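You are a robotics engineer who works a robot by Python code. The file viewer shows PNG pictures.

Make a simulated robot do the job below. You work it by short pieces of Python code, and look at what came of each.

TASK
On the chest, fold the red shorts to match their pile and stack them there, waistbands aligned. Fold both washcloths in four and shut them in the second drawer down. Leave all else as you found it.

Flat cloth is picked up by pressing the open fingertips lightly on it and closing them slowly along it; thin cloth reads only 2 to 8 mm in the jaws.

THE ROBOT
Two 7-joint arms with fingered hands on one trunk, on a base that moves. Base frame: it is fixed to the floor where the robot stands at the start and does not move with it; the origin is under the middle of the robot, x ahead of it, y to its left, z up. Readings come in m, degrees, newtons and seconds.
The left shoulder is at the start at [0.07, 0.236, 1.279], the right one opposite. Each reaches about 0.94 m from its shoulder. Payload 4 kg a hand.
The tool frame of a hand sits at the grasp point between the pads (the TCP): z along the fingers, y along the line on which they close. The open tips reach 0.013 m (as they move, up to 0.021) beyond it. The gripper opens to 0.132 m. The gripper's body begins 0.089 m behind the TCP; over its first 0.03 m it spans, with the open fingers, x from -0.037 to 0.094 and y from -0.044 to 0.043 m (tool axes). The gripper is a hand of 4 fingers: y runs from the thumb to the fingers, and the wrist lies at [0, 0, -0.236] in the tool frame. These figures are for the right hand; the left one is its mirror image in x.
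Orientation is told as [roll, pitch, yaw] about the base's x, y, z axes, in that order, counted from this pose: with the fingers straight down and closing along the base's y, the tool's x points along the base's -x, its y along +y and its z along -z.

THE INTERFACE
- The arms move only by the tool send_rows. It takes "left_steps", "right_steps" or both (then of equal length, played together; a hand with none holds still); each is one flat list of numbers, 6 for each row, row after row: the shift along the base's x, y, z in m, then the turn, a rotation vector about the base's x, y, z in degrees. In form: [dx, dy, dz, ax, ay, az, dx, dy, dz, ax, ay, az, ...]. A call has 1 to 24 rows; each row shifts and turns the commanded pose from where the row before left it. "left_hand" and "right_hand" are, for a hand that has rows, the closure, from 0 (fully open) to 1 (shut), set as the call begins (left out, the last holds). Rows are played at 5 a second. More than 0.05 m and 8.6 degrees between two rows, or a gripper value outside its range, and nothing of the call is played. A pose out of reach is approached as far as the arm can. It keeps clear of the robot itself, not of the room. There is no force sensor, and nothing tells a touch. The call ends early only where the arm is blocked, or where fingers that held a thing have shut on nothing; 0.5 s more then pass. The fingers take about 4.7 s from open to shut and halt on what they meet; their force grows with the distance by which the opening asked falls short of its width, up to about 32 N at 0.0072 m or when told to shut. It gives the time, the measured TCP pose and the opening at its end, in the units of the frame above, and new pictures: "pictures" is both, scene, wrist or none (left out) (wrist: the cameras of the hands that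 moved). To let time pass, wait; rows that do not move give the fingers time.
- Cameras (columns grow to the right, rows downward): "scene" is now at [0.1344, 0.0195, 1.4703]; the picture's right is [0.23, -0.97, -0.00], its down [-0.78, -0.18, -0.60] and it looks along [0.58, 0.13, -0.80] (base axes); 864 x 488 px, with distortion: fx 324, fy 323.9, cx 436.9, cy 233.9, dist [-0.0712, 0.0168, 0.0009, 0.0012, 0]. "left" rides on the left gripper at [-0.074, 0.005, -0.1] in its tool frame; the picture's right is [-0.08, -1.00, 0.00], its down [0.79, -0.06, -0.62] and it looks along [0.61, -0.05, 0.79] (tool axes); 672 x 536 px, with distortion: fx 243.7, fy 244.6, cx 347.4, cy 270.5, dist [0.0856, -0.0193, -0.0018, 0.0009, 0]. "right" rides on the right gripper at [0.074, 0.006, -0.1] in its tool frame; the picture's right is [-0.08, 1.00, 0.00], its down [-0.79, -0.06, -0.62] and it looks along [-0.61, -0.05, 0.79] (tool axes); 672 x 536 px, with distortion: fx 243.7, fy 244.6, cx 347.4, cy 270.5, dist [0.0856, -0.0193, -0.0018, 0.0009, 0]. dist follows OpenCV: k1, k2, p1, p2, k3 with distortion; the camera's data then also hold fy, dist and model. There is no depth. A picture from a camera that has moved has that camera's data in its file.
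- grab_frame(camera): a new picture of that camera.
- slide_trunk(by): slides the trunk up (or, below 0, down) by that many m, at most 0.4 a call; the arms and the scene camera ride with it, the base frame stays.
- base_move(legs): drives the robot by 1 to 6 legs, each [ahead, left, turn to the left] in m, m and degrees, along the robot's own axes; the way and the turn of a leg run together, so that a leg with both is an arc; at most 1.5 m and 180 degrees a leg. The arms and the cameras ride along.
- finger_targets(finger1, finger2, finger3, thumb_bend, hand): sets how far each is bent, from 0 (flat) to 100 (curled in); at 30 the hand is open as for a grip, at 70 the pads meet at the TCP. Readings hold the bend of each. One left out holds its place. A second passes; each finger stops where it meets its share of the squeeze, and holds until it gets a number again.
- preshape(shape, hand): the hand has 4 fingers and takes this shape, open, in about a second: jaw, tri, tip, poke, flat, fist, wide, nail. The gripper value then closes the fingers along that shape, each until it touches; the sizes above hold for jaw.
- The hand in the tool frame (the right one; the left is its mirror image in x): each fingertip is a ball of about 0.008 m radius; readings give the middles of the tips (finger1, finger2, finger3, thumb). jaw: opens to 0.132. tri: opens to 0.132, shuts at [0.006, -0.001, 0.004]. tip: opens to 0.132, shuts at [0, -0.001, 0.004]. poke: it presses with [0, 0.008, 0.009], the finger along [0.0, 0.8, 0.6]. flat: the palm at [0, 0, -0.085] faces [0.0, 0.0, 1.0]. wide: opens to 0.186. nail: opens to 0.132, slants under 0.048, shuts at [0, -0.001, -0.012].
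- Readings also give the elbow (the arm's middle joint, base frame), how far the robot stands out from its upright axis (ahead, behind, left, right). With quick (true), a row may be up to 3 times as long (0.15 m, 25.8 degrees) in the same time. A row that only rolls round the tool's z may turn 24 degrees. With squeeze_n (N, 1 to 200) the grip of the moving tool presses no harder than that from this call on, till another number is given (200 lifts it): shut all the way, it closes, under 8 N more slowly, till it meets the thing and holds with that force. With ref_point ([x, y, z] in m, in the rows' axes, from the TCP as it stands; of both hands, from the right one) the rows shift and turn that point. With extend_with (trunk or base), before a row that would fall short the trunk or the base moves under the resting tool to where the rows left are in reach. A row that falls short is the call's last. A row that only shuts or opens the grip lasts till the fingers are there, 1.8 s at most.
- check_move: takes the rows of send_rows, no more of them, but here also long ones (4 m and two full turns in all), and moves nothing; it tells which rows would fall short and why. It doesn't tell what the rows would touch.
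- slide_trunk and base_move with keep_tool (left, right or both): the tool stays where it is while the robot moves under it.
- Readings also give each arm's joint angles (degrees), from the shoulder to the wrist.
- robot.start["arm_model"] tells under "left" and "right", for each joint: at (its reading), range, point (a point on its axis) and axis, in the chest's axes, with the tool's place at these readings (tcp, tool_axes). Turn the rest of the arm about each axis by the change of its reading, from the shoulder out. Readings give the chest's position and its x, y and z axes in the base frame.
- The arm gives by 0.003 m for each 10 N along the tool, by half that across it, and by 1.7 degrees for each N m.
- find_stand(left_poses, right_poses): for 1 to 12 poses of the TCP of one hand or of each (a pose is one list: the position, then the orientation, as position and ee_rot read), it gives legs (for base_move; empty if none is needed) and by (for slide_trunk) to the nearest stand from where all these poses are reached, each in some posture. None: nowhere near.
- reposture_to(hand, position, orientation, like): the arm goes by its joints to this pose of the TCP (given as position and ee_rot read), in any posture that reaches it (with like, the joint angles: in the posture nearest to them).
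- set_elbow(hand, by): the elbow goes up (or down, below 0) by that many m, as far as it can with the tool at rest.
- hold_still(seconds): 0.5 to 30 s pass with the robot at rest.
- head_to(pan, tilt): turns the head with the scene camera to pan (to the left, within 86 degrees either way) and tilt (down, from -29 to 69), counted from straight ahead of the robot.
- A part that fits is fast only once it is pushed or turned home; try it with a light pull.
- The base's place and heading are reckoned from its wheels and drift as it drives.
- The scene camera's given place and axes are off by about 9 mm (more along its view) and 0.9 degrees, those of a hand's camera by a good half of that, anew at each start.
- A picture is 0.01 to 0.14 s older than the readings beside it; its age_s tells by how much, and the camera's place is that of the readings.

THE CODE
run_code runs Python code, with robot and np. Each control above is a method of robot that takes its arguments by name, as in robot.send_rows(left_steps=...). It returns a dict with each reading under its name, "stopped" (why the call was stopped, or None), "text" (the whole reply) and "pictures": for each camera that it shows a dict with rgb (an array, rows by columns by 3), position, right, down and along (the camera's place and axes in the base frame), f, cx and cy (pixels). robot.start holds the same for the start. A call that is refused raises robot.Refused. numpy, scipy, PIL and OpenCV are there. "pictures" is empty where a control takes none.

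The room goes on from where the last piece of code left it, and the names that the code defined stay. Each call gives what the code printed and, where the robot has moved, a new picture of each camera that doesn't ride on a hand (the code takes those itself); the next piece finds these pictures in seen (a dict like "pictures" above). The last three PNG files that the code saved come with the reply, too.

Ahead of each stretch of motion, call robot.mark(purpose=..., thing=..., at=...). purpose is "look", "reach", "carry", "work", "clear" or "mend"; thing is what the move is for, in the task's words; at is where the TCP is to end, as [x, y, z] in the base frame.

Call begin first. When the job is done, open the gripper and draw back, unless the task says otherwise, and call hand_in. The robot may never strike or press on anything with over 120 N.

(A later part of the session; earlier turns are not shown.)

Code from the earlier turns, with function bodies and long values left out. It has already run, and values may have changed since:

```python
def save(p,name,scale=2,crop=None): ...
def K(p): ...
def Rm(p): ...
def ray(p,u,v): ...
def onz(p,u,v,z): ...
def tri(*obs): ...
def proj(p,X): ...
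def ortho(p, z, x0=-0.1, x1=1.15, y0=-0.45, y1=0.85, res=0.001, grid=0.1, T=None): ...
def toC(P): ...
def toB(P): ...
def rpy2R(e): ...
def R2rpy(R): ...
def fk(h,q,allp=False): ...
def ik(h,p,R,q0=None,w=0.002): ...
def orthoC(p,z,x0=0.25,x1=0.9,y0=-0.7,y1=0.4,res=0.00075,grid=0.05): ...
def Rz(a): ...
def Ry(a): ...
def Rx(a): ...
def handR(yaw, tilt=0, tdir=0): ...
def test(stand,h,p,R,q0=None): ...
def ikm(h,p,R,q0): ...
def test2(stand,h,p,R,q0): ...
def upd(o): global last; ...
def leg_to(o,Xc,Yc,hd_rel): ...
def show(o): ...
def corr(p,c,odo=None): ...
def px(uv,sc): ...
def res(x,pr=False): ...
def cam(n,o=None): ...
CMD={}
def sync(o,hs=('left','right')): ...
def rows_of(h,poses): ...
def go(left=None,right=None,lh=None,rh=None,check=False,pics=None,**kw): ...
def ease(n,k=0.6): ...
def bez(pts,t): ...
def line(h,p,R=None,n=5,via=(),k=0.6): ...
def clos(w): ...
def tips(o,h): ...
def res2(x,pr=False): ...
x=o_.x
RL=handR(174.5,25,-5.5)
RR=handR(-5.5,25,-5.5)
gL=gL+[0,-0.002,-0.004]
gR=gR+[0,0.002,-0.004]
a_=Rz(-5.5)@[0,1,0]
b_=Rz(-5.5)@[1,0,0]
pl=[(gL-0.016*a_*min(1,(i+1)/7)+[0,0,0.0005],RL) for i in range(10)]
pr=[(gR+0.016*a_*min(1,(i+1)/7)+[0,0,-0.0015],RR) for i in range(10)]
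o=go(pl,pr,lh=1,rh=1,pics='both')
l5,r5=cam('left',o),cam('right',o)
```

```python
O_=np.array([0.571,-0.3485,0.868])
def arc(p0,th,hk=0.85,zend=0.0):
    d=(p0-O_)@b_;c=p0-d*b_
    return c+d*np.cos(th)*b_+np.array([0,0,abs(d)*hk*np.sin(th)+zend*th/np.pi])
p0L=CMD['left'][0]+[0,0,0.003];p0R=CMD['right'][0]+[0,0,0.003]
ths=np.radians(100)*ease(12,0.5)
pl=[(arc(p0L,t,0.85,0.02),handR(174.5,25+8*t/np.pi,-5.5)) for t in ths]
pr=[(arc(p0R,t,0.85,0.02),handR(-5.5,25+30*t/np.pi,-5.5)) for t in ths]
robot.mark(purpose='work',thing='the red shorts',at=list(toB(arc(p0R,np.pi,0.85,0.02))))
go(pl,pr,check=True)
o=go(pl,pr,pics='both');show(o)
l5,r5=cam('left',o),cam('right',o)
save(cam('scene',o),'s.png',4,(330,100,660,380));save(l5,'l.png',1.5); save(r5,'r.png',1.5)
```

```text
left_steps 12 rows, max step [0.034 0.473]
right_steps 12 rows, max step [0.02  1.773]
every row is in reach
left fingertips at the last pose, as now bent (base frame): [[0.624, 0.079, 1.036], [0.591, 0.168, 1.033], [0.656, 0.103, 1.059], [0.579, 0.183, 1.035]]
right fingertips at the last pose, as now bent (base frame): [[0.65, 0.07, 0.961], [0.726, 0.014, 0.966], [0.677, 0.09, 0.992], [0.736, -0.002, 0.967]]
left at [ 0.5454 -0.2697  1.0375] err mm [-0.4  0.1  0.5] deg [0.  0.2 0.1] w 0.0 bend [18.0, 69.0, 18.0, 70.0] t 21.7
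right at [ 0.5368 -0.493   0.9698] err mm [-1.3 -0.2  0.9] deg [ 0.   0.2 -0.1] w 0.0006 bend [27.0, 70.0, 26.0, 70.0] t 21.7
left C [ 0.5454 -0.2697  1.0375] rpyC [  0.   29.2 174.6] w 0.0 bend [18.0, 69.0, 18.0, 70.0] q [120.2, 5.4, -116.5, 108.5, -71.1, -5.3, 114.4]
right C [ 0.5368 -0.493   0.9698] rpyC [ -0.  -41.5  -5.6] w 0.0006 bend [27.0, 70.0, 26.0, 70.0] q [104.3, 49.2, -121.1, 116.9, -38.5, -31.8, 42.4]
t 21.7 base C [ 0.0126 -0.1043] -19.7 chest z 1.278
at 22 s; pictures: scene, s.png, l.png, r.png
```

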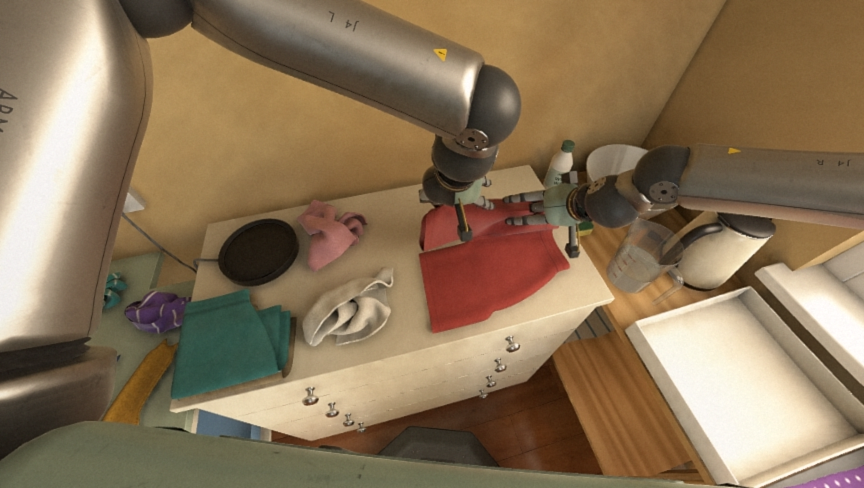

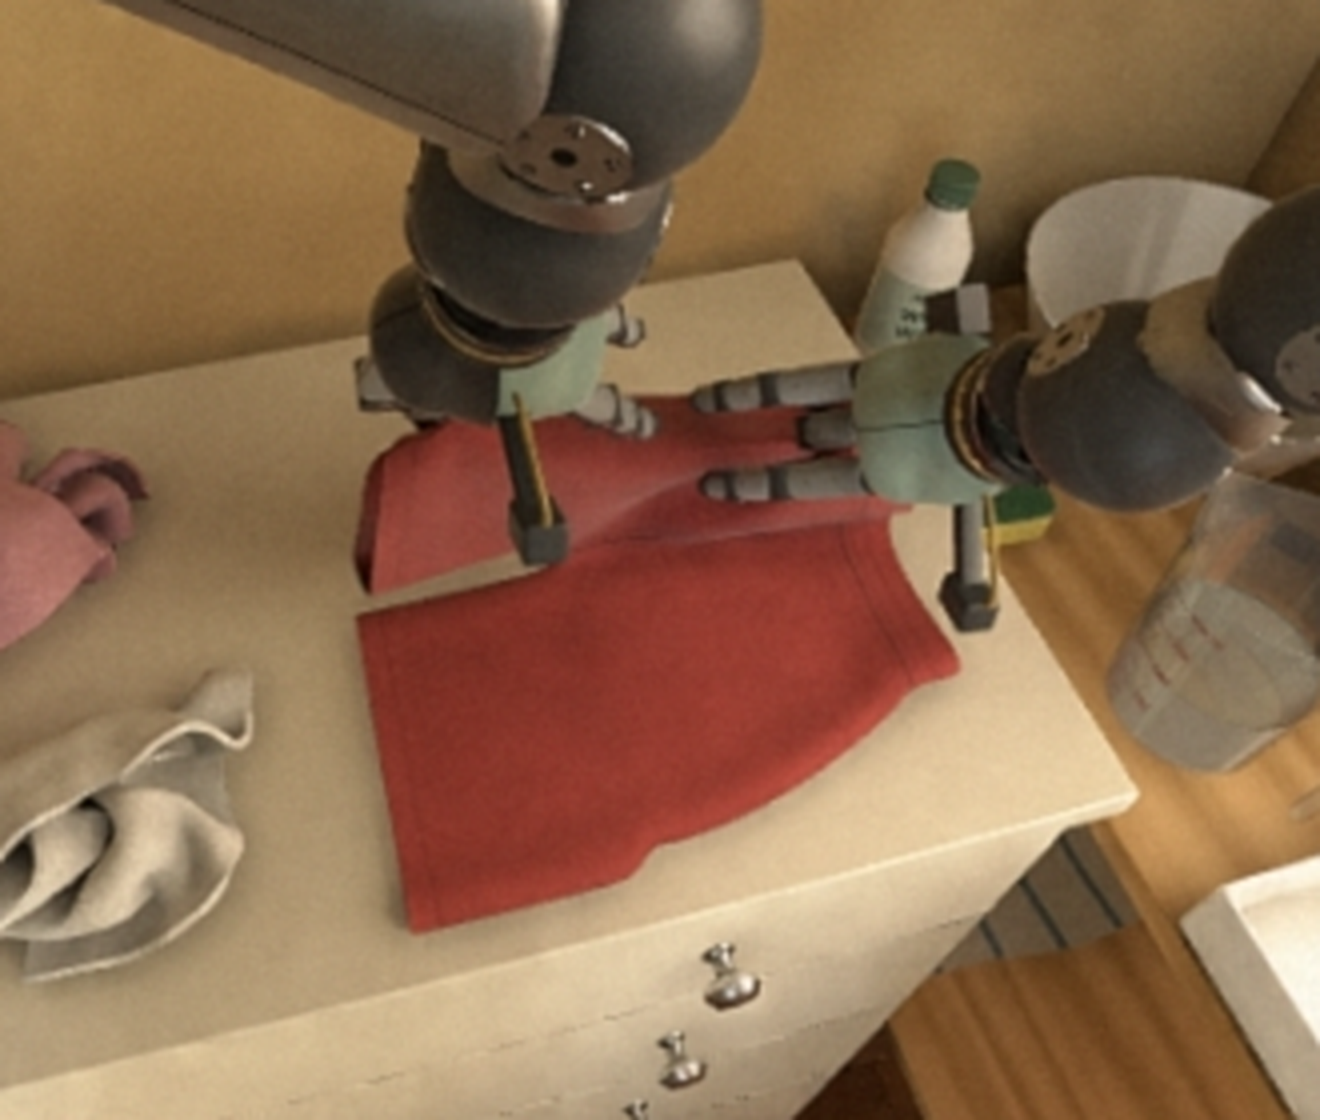

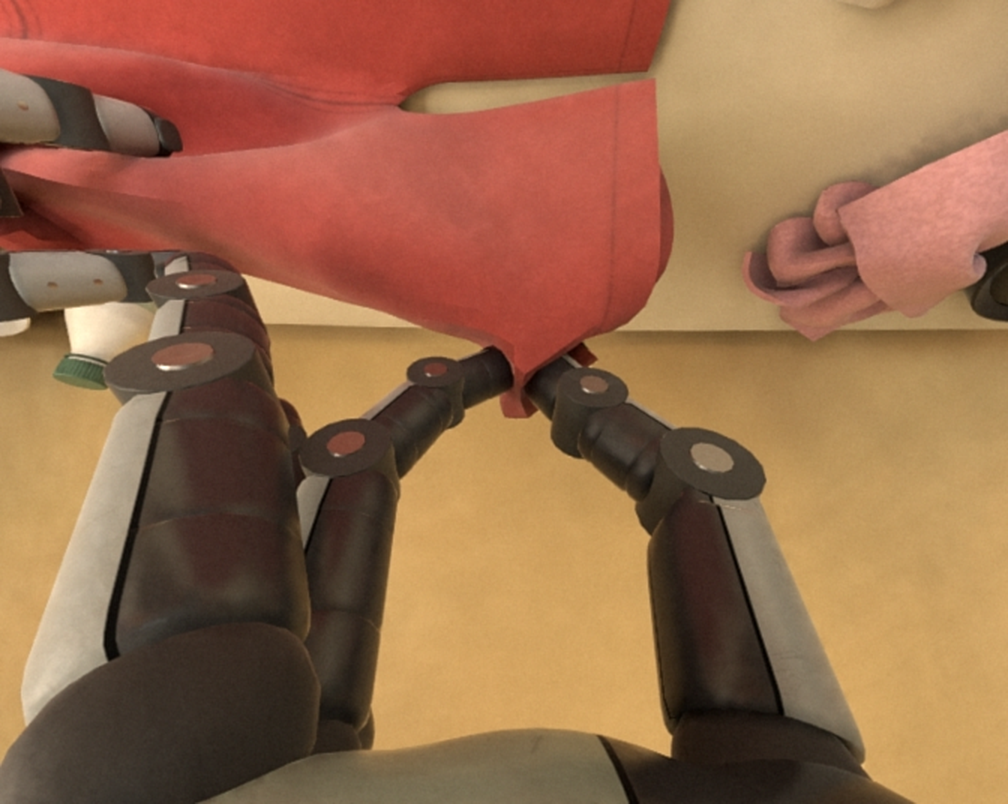

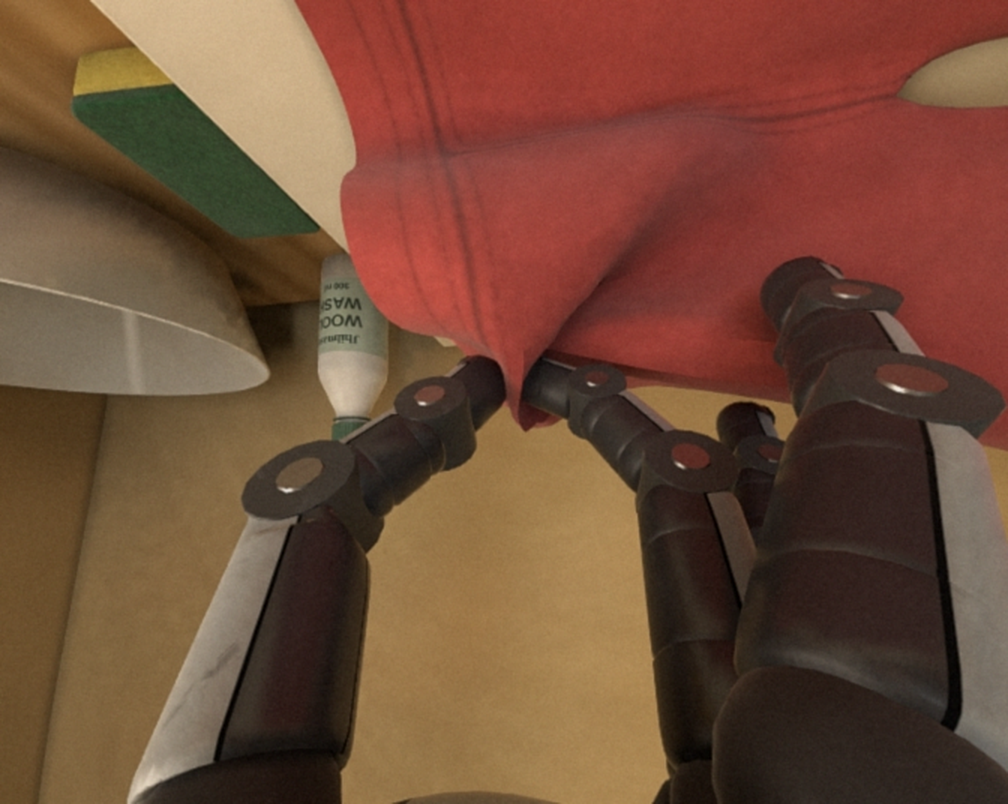

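```python
sc=cam('scene')
for n_,uv in dict(hem=(412,930),waist=(960,668),inner=(359,616)).items(): print(n_,toC(onz(sc,uv[0]/4+330-.4,uv[1]/4+100-.4,0.861)))
t0=np.radians(100)
def stage2(tl,tdl,tr,n=11):
    us=ease(n,0.7);ths=t0+(np.pi-t0)*us
    pl=[(arc(p0L,t,0.85,0.022)+u*np.array([-0.002,0,0]),handR(174.5,29.4+(tl-29.4)*u,-5.5+(tdl+5.5)*u)) for t,u in zip(ths,us)]
    pr=[(arc(p0R,t,0.85,0.026)+u*np.array([-0.002,0,0]),handR(-5.5,41.7+(tr-41.7)*u,-5.5)) for t,u in zip(ths,us)]
    return pl,pr
for a in[(55,-5.5,55),(45,-15,55),(40,-20,55)]:
    pl,pr=stage2(*a);print(a,pl[-1][0],pr[-1][0]);go(pl,pr,check=True)
```

```text
hem [ 0.3653 -0.204   0.861 ]
waist [ 0.4343 -0.5409  0.861 ]
inner [ 0.5538 -0.2194  0.861 ]
(55, -5.5, 55) [ 0.3891 -0.2549  0.8905] [ 0.4463 -0.4842  0.8925]
left_steps 11 rows, max step [0.03  3.248]
right_steps 11 rows, max step [0.017 1.688]
left hand would fall short: row 6, 7, 8, 9, 10, 11 (row 6: the arm would meet the robot's body; short by 0.007 m and 1.0 degrees; the last pose is in reach with the trunk moved by 0.05 m; with extend_with the robot looks for a place from which the rows are in reach)
left fingertips at the last pose, as now bent (base frame): [[0.5, 0.005, 0.872], [0.467, 0.074, 0.888], [0.521, 0.021, 0.909], [0.456, 0.087, 0.889]]
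right fingertips at the last pose, as now bent (base frame): [[0.601, 0.004, 0.872], [0.654, -0.042, 0.89], [0.62, 0.02, 0.911], [0.663, -0.057, 0.892]]
(45, -15, 55) [ 0.3891 -0.2549  0.8905] [ 0.4463 -0.4842  0.8925]
left_steps 11 rows, max step [0.03  2.124]
right_steps 11 rows, max step [0.017 1.688]
left hand would fall short: row 8, 9, 10, 11 (row 8: the arm would meet the robot's body; short by 0.011 m and 1.0 degrees; another posture of the arm reaches the last pose; with extend_with the robot looks for a place from which the rows are in reach)
left fingertips at the last pose, as now bent (base frame): [[0.495, 0.0, 0.884], [0.467, 0.073, 0.888], [0.519, 0.021, 0.916], [0.456, 0.086, 0.888]]
right fingertips at the last pose, as now bent (base frame): [[0.601, 0.004, 0.872], [0.654, -0.042, 0.89], [0.62, 0.02, 0.911], [0.663, -0.057, 0.892]]
(40, -20, 55) [ 0.3891 -0.2549  0.8905] [ 0.4463 -0.4842  0.8925]
left_steps 11 rows, max step [0.03  1.736]
right_steps 11 rows, max step [0.017 1.688]
every row is in reach
left fingertips at the last pose, as now bent (base frame): [[0.492, -0.002, 0.889], [0.467, 0.073, 0.889], [0.519, 0.022, 0.918], [0.456, 0.086, 0.887]]
right fingertips at the last pose, as now bent (base frame): [[0.601, 0.004, 0.872], [0.654, -0.042, 0.89], [0.62, 0.02, 0.911], [0.663, -0.057, 0.892]]
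at 22 s; pictures: scene
```

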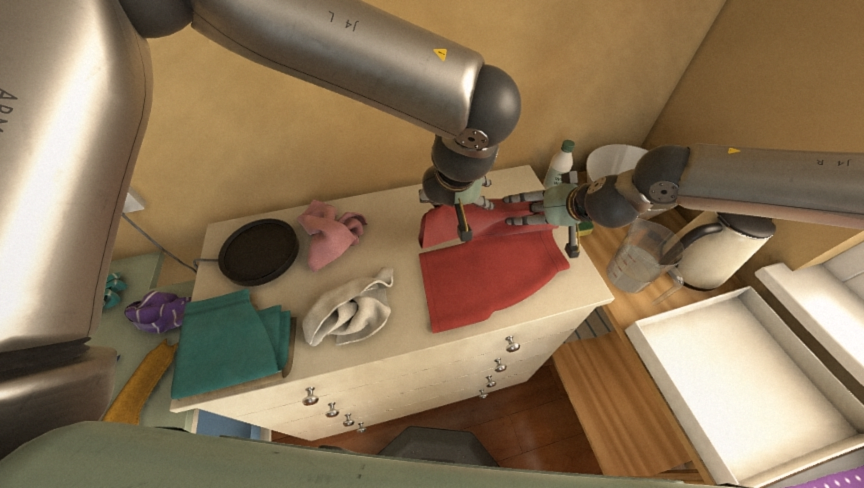

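```python
pl,pr=stage2(40,-20,53)
o=go(pl,pr,pics='both');show(o)
l5,r5=cam('left',o),cam('right',o)
save(cam('scene',o),'s.png',4,(330,140,660,420));save(l5,'l.png',1.5); save(r5,'r.png',1.5)
```

```text
left at [ 0.388  -0.2558  0.8914] err mm [-1.1 -0.9  0.9] deg [-0.   0.1  0. ] w 0.0 bend [18.0, 69.0, 18.0, 70.0] t 24.8
right at [ 0.4443 -0.4847  0.8936] err mm [-2.  -0.6  1.1] deg [-0.1  0.1  0.1] w 0.0006 bend [27.0, 70.0, 26.0, 70.0] t 24.8
left C [ 0.388  -0.2558  0.8914] rpyC [ 11.9  38.4 178.7] w 0.0 bend [18.0, 69.0, 18.0, 70.0] q [103.1, -21.9, -128.3, 124.2, -82.0, -36.1, 166.3]
right C [ 0.4443 -0.4847  0.8936] rpyC [ -0.1 -52.9  -5.3] w 0.0006 bend [27.0, 70.0, 26.0, 70.0] q [75.5, 65.1, -122.7, 127.6, 13.9, -48.8, -7.5]
t 24.8 base C [ 0.0126 -0.1043] -19.7 chest z 1.2788
at 25 s; pictures: scene, s.png, l.png, r.png
```

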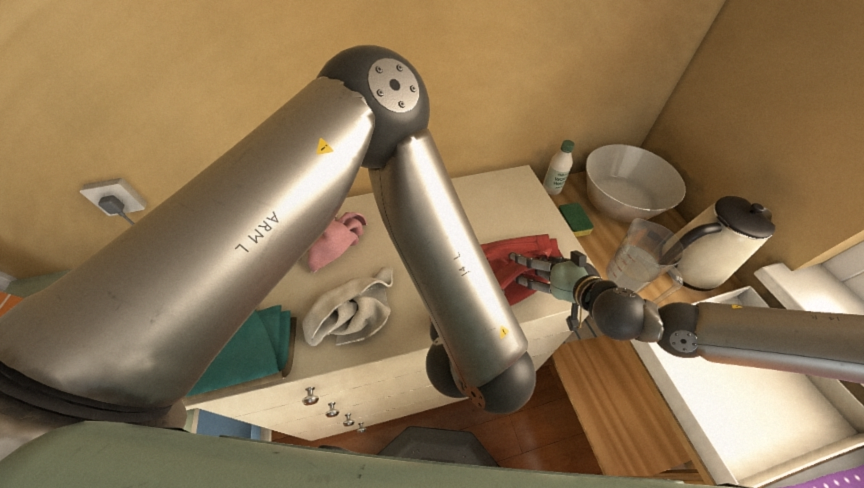

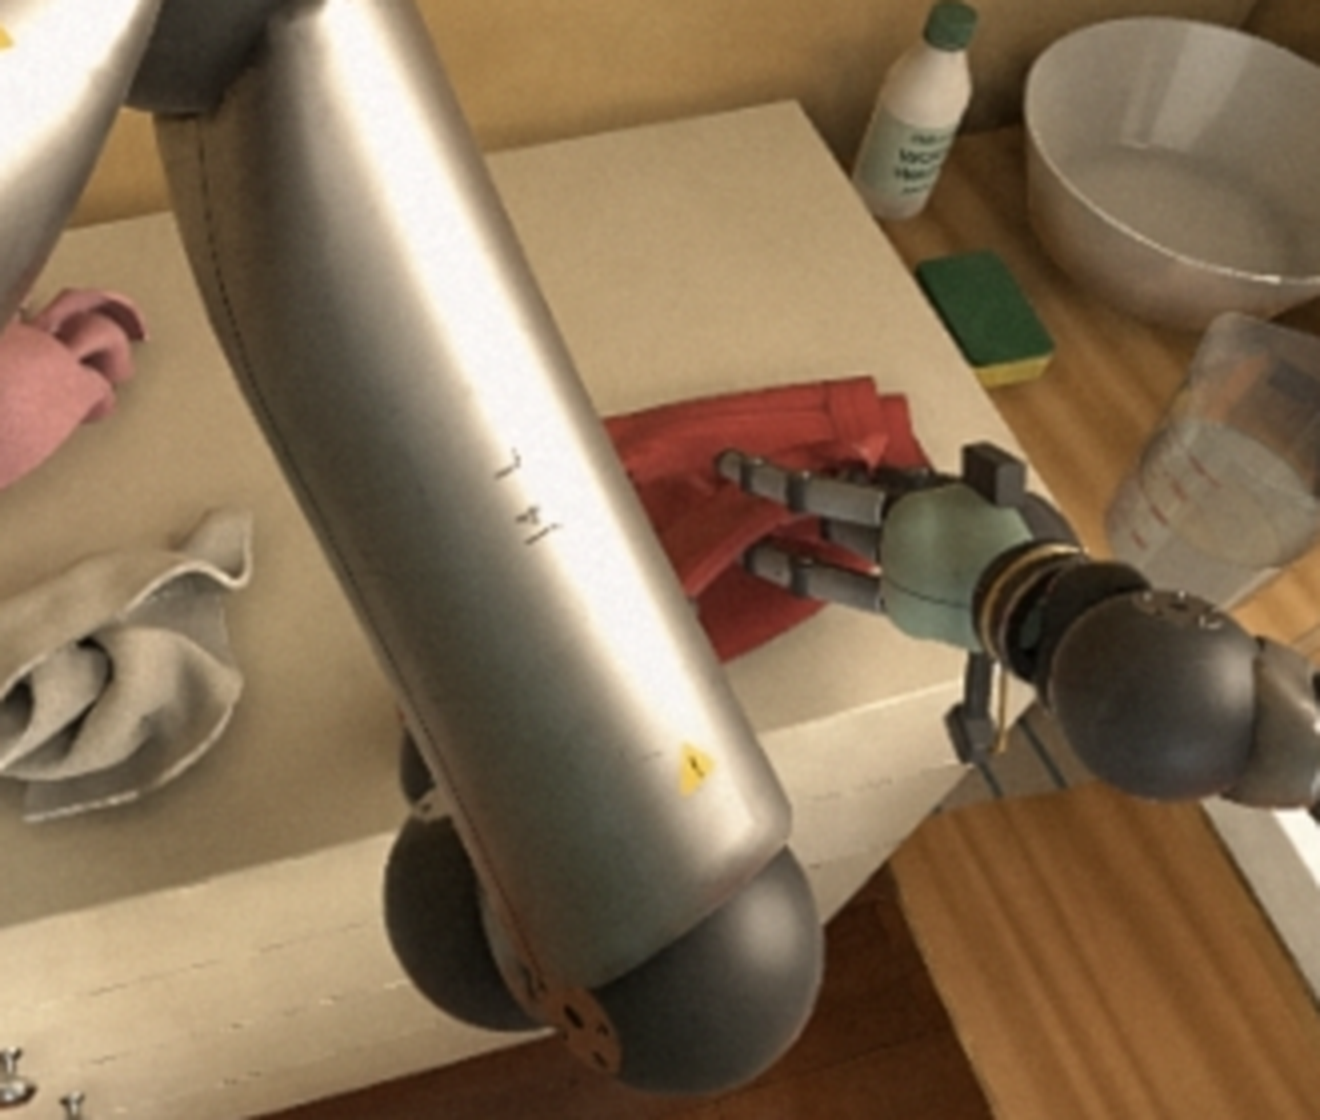

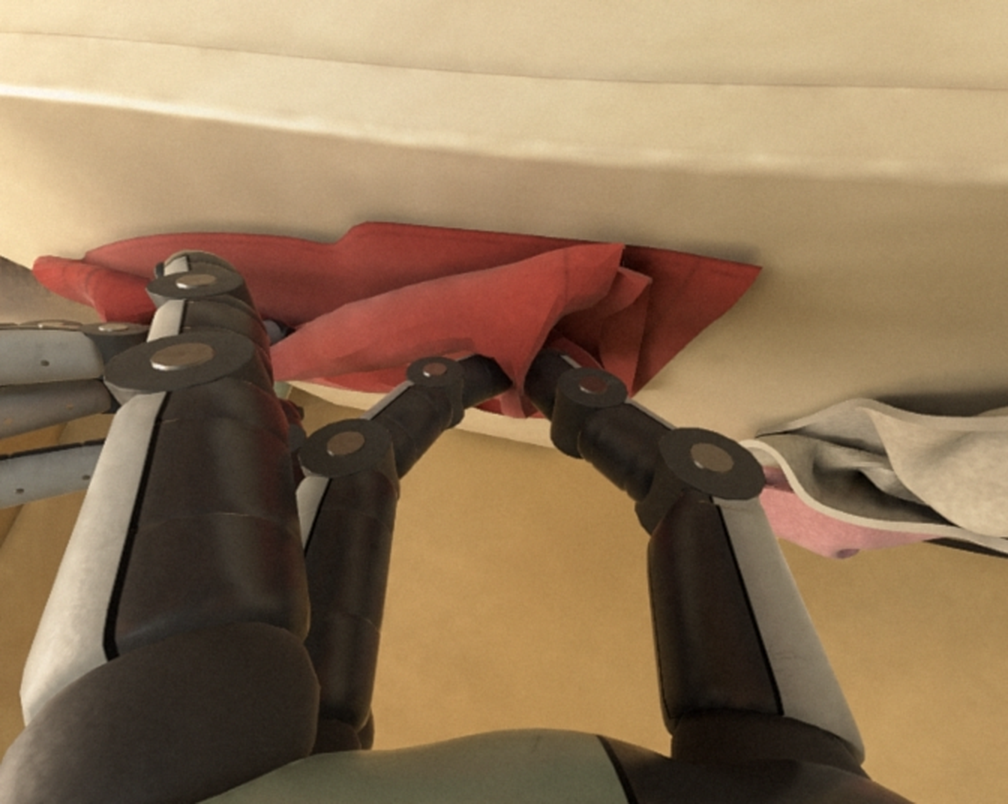

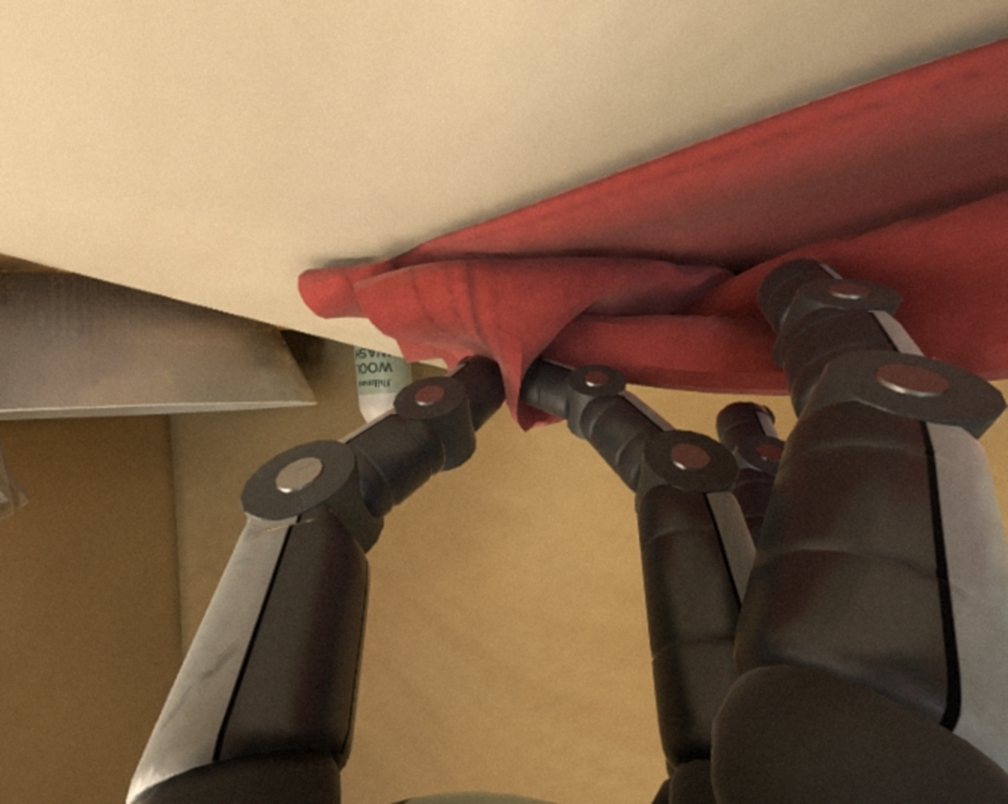

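```python
for n_,uv in dict(c1=(622,245),c2=(650,275),nearhem=(761,267),notch=(355,224)).items():
    for z in(0.86,0.868,0.876): print(n_,toC(onz(l5,*px(uv,1.5),z)))
print(toC(l5['position']))
save(l5,'l.png',5,(230,120,530,320)); save(r5,'r.png',3,(180,100,672,320))
```

```text
c1 [ 0.3588 -0.2332  0.86  ]
c1 [ 0.3488 -0.2338  0.868 ]
c1 [ 0.3388 -0.2343  0.876 ]
c2 [ 0.3698 -0.2233  0.86  ]
c2 [ 0.3585 -0.225   0.868 ]
c2 [ 0.3472 -0.2267  0.876 ]
nearhem [ 0.362  -0.1982  0.86  ]
nearhem [ 0.3516 -0.2028  0.868 ]
nearhem [ 0.3412 -0.2074  0.876 ]
notch [ 0.3647 -0.3132  0.86  ]
notch [ 0.354  -0.3044  0.868 ]
notch [ 0.3432 -0.2957  0.876 ]
[ 0.2724 -0.2378  0.9288]
at 25 s; pictures: l.png, r.png
```

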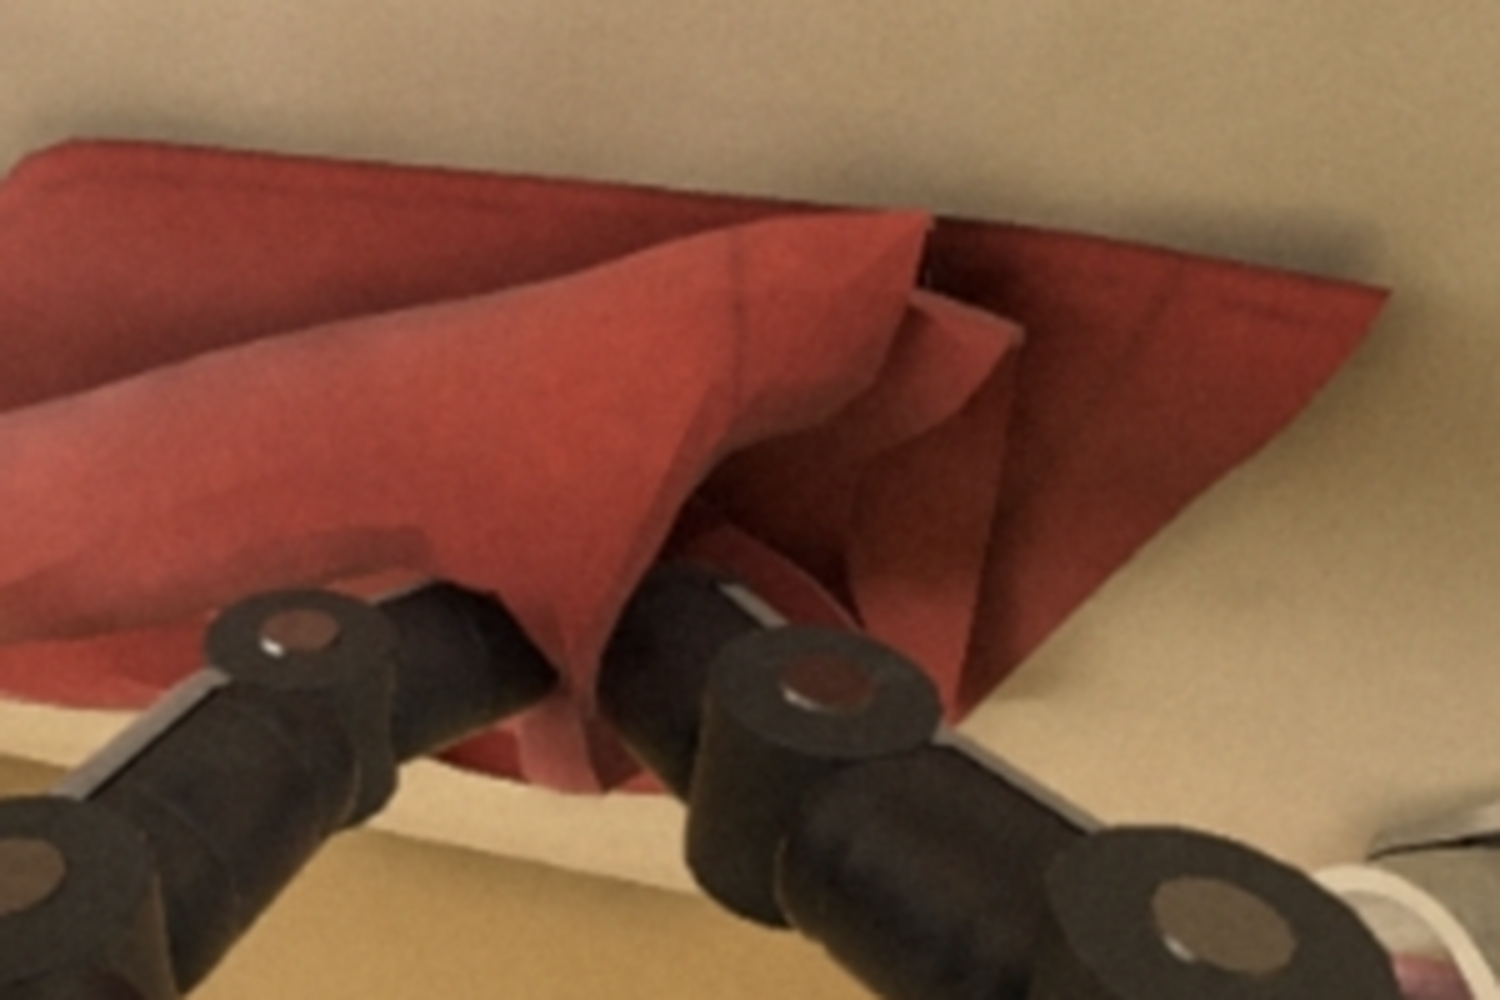

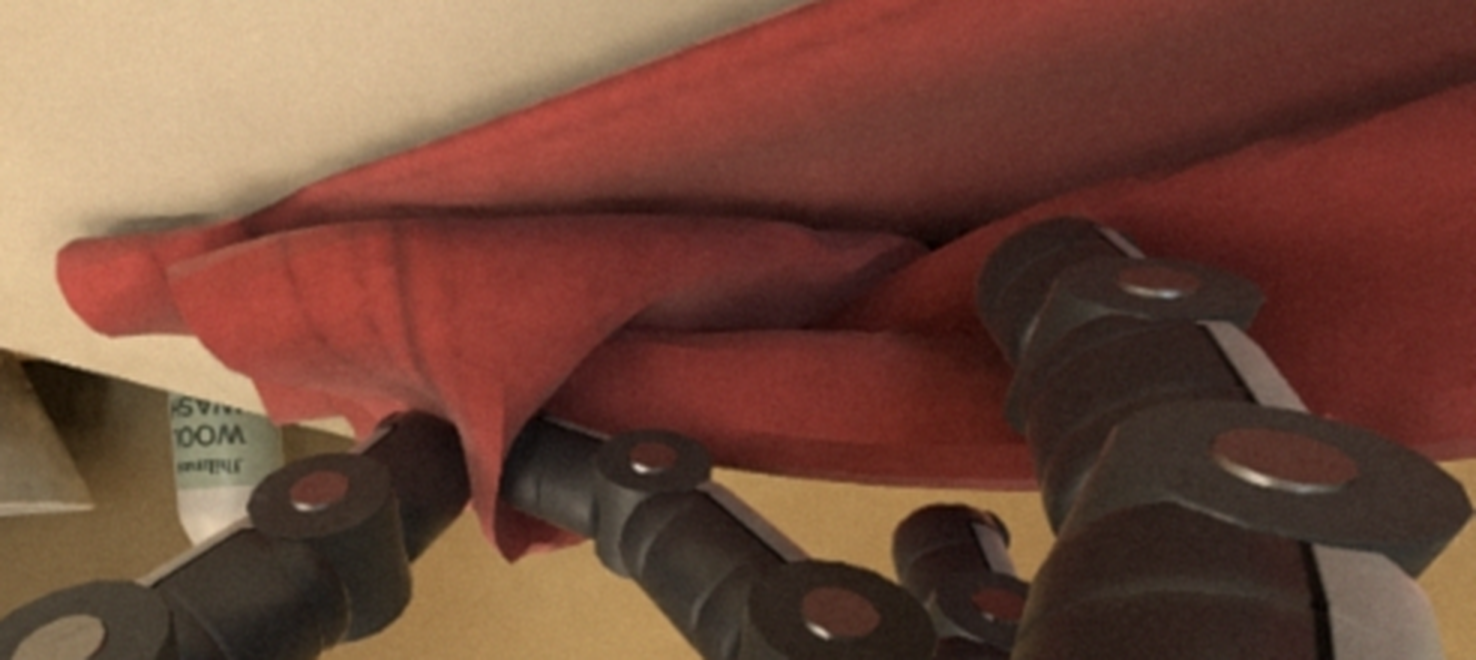

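```python
sc=cam('scene')
orthoC(sc,0.866,x0=0.3,x1=0.7,y0=-0.65,y1=-0.15,res=0.0005).save('a.png')
for n_,uv in dict(nearwaist=(300,288),curl=(358,290),curl2=(470,260),fold=(405,360)).items():
    for z in(0.862,0.872): print(n_,toC(onz(r5,*px(uv,1.5),z)))
print(toC(r5['position']))
```

```text
nearwaist [ 0.429  -0.5409  0.862 ]
nearwaist [ 0.4018 -0.5201  0.872 ]
curl [ 0.4347 -0.527   0.862 ]
curl [ 0.406 -0.51   0.872]
curl2 [ 0.4215 -0.4888  0.862 ]
curl2 [ 0.3964 -0.4823  0.872 ]
fold [ 0.5878 -0.586   0.862 ]
fold [ 0.5171 -0.5528  0.872 ]
[ 0.3302 -0.465   0.8984]
at 25 s; pictures: a.png
```

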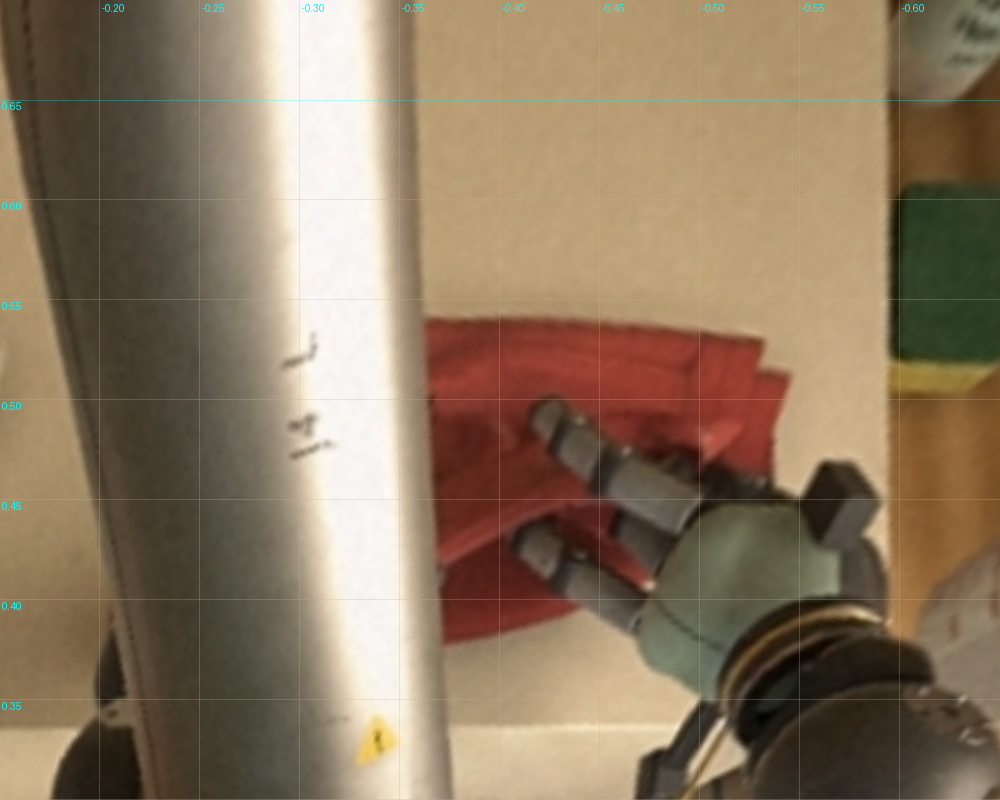

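```python
eL=np.array([0.444,-0.258,0.895]);eR=np.array([0.496,-0.490,0.900])
robot.mark(purpose='mend',thing='the red shorts',at=list(toB(eR)))
tL=np.array([0.575,-0.272,1.025]);tR=np.array([0.568,-0.498,0.958])
pl=line('left',tL,handR(174.5,40,-8),9,via=[[0.45,-0.26,1.0]]);pr=line('right',tR,handR(-5.5,53,-5.5),9,via=[[0.49,-0.49,0.95]])
go(pl,pr,check=True)
o=go(pl,pr,pics='both');show(o)
l5,r5,sc=cam('left',o),cam('right',o),cam('scene',o)
orthoC(sc,0.862,x0=0.3,x1=0.7,y0=-0.65,y1=-0.15,res=0.0005).save('a.png');save(l5,'l.png',1.5); save(r5,'r.png',1.5)
```

```text
left_steps 9 rows, max step [0.034 1.218]
right_steps 9 rows, max step [0.021 0.   ]
every row is in reach
left fingertips at the last pose, as now bent (base frame): [[0.643, 0.115, 1.012], [0.614, 0.188, 1.022], [0.671, 0.137, 1.042], [0.603, 0.201, 1.023]]
right fingertips at the last pose, as now bent (base frame): [[0.699, 0.076, 0.938], [0.752, 0.031, 0.956], [0.72, 0.094, 0.975], [0.761, 0.016, 0.957]]
left at [ 0.5746 -0.2728  1.0261] err mm [-0.4 -0.8  1.1] deg [-0.2 -0.1 -0.1] w 0.0 bend [18.0, 69.0, 18.0, 70.0] t 27.2
right at [ 0.5657 -0.4984  0.9586] err mm [-2.3 -0.4  0.6] deg [ 0.1 -0.1  0.1] w 0.0006 bend [27.0, 70.0, 26.0, 70.0] t 27.2
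left C [ 0.5746 -0.2728  1.0261] rpyC [  2.3  40.1 175.3] w 0.0 bend [18.0, 69.0, 18.0, 70.0] q [119.7, 2.2, -122.3, 110.3, -69.3, -18.3, 119.7]
right C [ 0.5657 -0.4984  0.9586] rpyC [  0.1 -53.1  -5.5] w 0.0006 bend [27.0, 70.0, 26.0, 70.0] q [86.9, 54.4, -110.7, 114.8, -19.3, -41.9, 20.0]
t 27.2 base C [ 0.0126 -0.1043] -19.7 chest z 1.2781
at 27 s; pictures: scene, a.png, l.png, r.png
```

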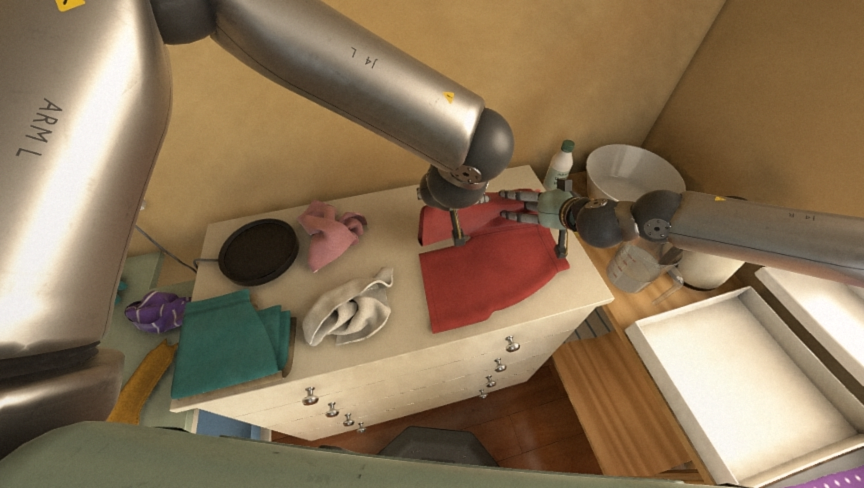

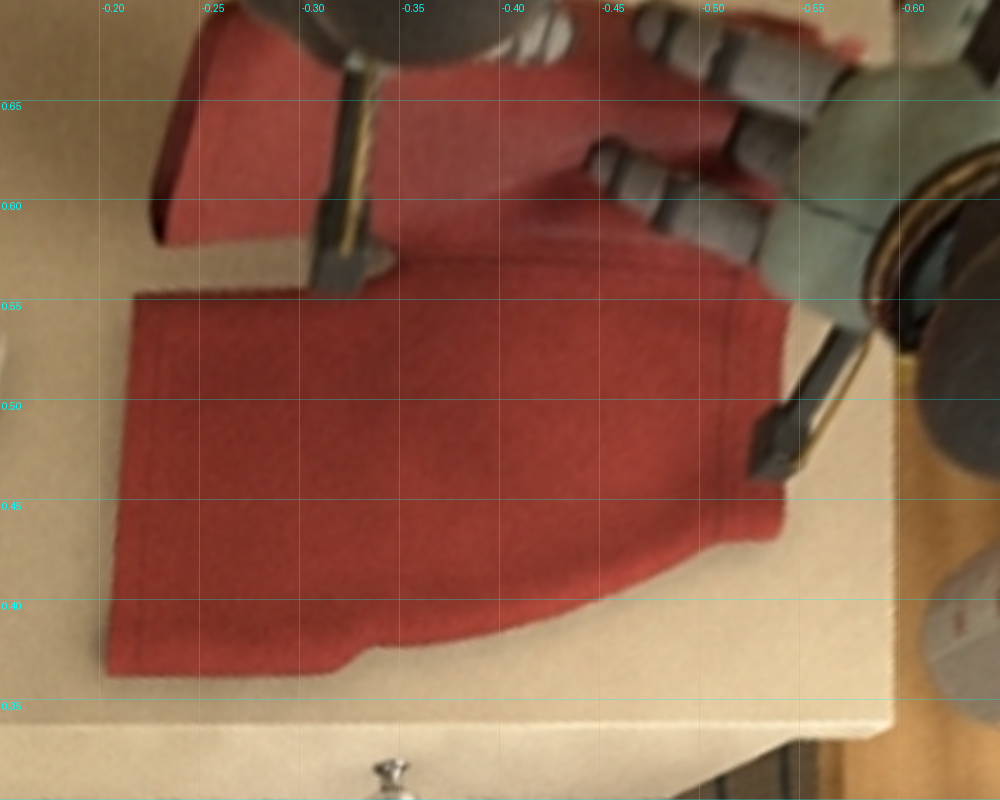

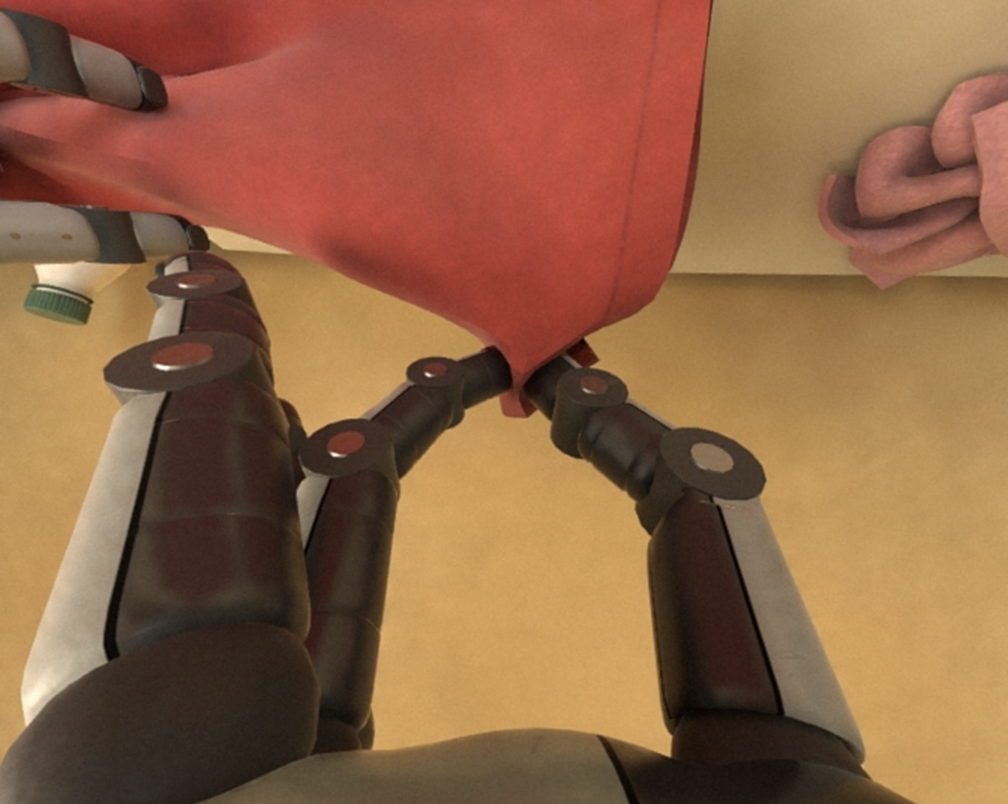

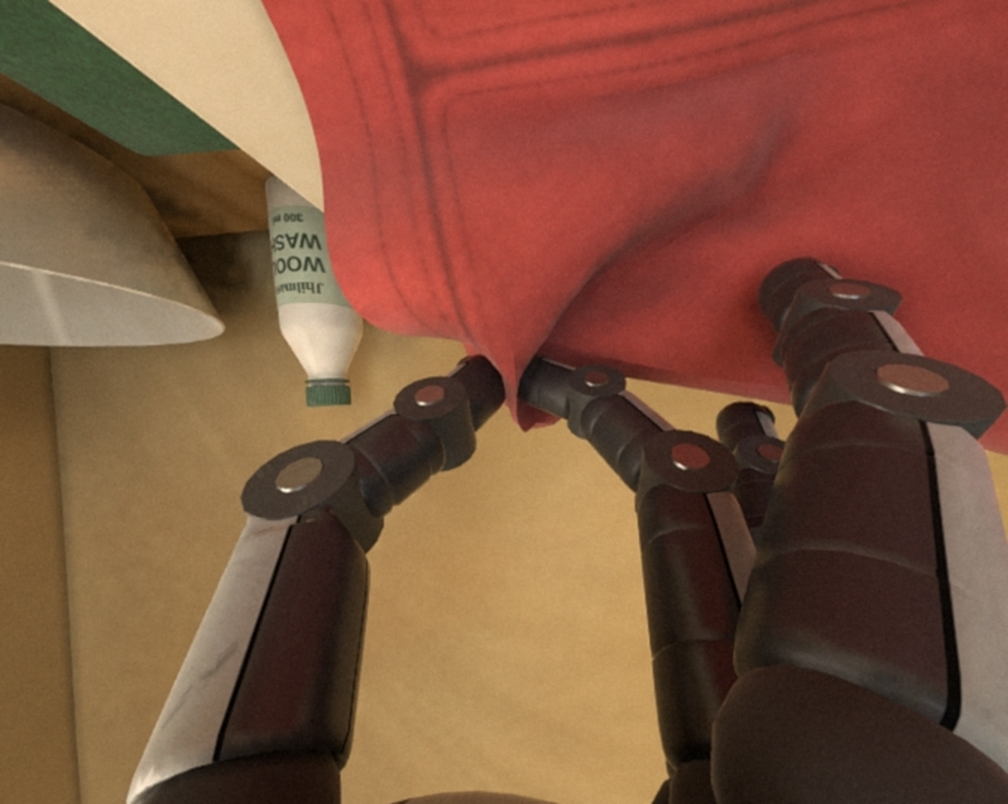

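```python
eL=np.array([0.440,-0.258,0.897]);eR=np.array([0.494,-0.492,0.901])
for tl,td in((55,-10),(50,-12),(46,-15)):
    pl=line('left',eL,handR(174.5,tl,td),10,via=[[0.49,-0.263,0.99]]);pr=line('right',eR,handR(-5.5,59,-5.5),10,via=[[0.52,-0.494,0.945]])
    t=robot.check_move(left_steps=rows_of('left',pl),right_steps=rows_of('right',pr))['text'];print(tl,t)
    if t.startswith('every'): break
else: raise Exception('no')
robot.mark(purpose='work',thing='the red shorts',at=list(toB(eR)))
o=go(pl,pr,pics='both');show(o)
l5,r5,sc=cam('left',o),cam('right',o),cam('scene',o)
orthoC(sc,0.87,x0=0.3,x1=0.7,y0=-0.65,y1=-0.15,res=0.0005).save('a.png');save(l5,'l.png',1.5); save(r5,'r.png',1.5)
```

```text
55 left hand would fall short: row 7, 8, 9, 10 (row 7: the arm would meet the robot's body; short by 0.012 m and 1.0 degrees; another posture of the arm reaches the last pose; with extend_with the robot looks for a place from which the rows are in reach)
left fingertips at the last pose, as now bent (base frame): [[0.537, 0.034, 0.884], [0.507, 0.106, 0.895], [0.557, 0.051, 0.922], [0.496, 0.119, 0.895]]
right fingertips at the last pose, as now bent (base frame): [[0.642, 0.032, 0.88], [0.694, -0.015, 0.899], [0.66, 0.047, 0.92], [0.703, -0.03, 0.9]]
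50 left hand would fall short: row 8, 9, 10 (row 8: the arm would meet the robot's body; short by 0.009 m and 0.0 degrees; another posture of the arm reaches the last pose; with extend_with the robot looks for a place from which the rows are in reach)
left fingertips at the last pose, as now bent (base frame): [[0.536, 0.032, 0.887], [0.507, 0.106, 0.895], [0.558, 0.052, 0.922], [0.495, 0.119, 0.895]]
right fingertips at the last pose, as now bent (base frame): [[0.642, 0.032, 0.88], [0.694, -0.015, 0.899], [0.66, 0.047, 0.92], [0.703, -0.03, 0.9]]
46 every row is in reach
left fingertips at the last pose, as now bent (base frame): [[0.534, 0.031, 0.891], [0.506, 0.105, 0.895], [0.558, 0.052, 0.924], [0.495, 0.119, 0.895]]
right fingertips at the last pose, as now bent (base frame): [[0.642, 0.032, 0.88], [0.694, -0.015, 0.899], [0.66, 0.047, 0.92], [0.703, -0.03, 0.9]]
left at [ 0.4385 -0.2586  0.899 ] err mm [-1.5 -0.6  2. ] deg [ 0.3  0.1 -0.2] w 0.0 bend [18.0, 69.0, 18.0, 70.0] t 31.4
right at [ 0.4919 -0.4926  0.902 ] err mm [-2.1 -0.6  1. ] deg [0.2 0.1 0.1] w 0.0006 bend [27.0, 70.0, 26.0, 70.0] t 31.4
left C [ 0.4385 -0.2586  0.899 ] rpyC [  9.3  45.1 178.1] w 0.0 bend [18.0, 69.0, 18.0, 70.0] q [104.4, -22.1, -132.0, 119.5, -82.4, -36.3, 162.9]
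right C [ 0.4919 -0.4926  0.902 ] rpyC [  0.3 -58.9  -5.7] w 0.0006 bend [27.0, 70.0, 26.0, 70.0] q [75.1, 60.4, -122.3, 121.1, 21.2, -45.9, -10.0]
t 31.4 base C [ 0.0126 -0.1043] -19.7 chest z 1.2775
at 32 s; pictures: scene, a.png, l.png, r.png
```

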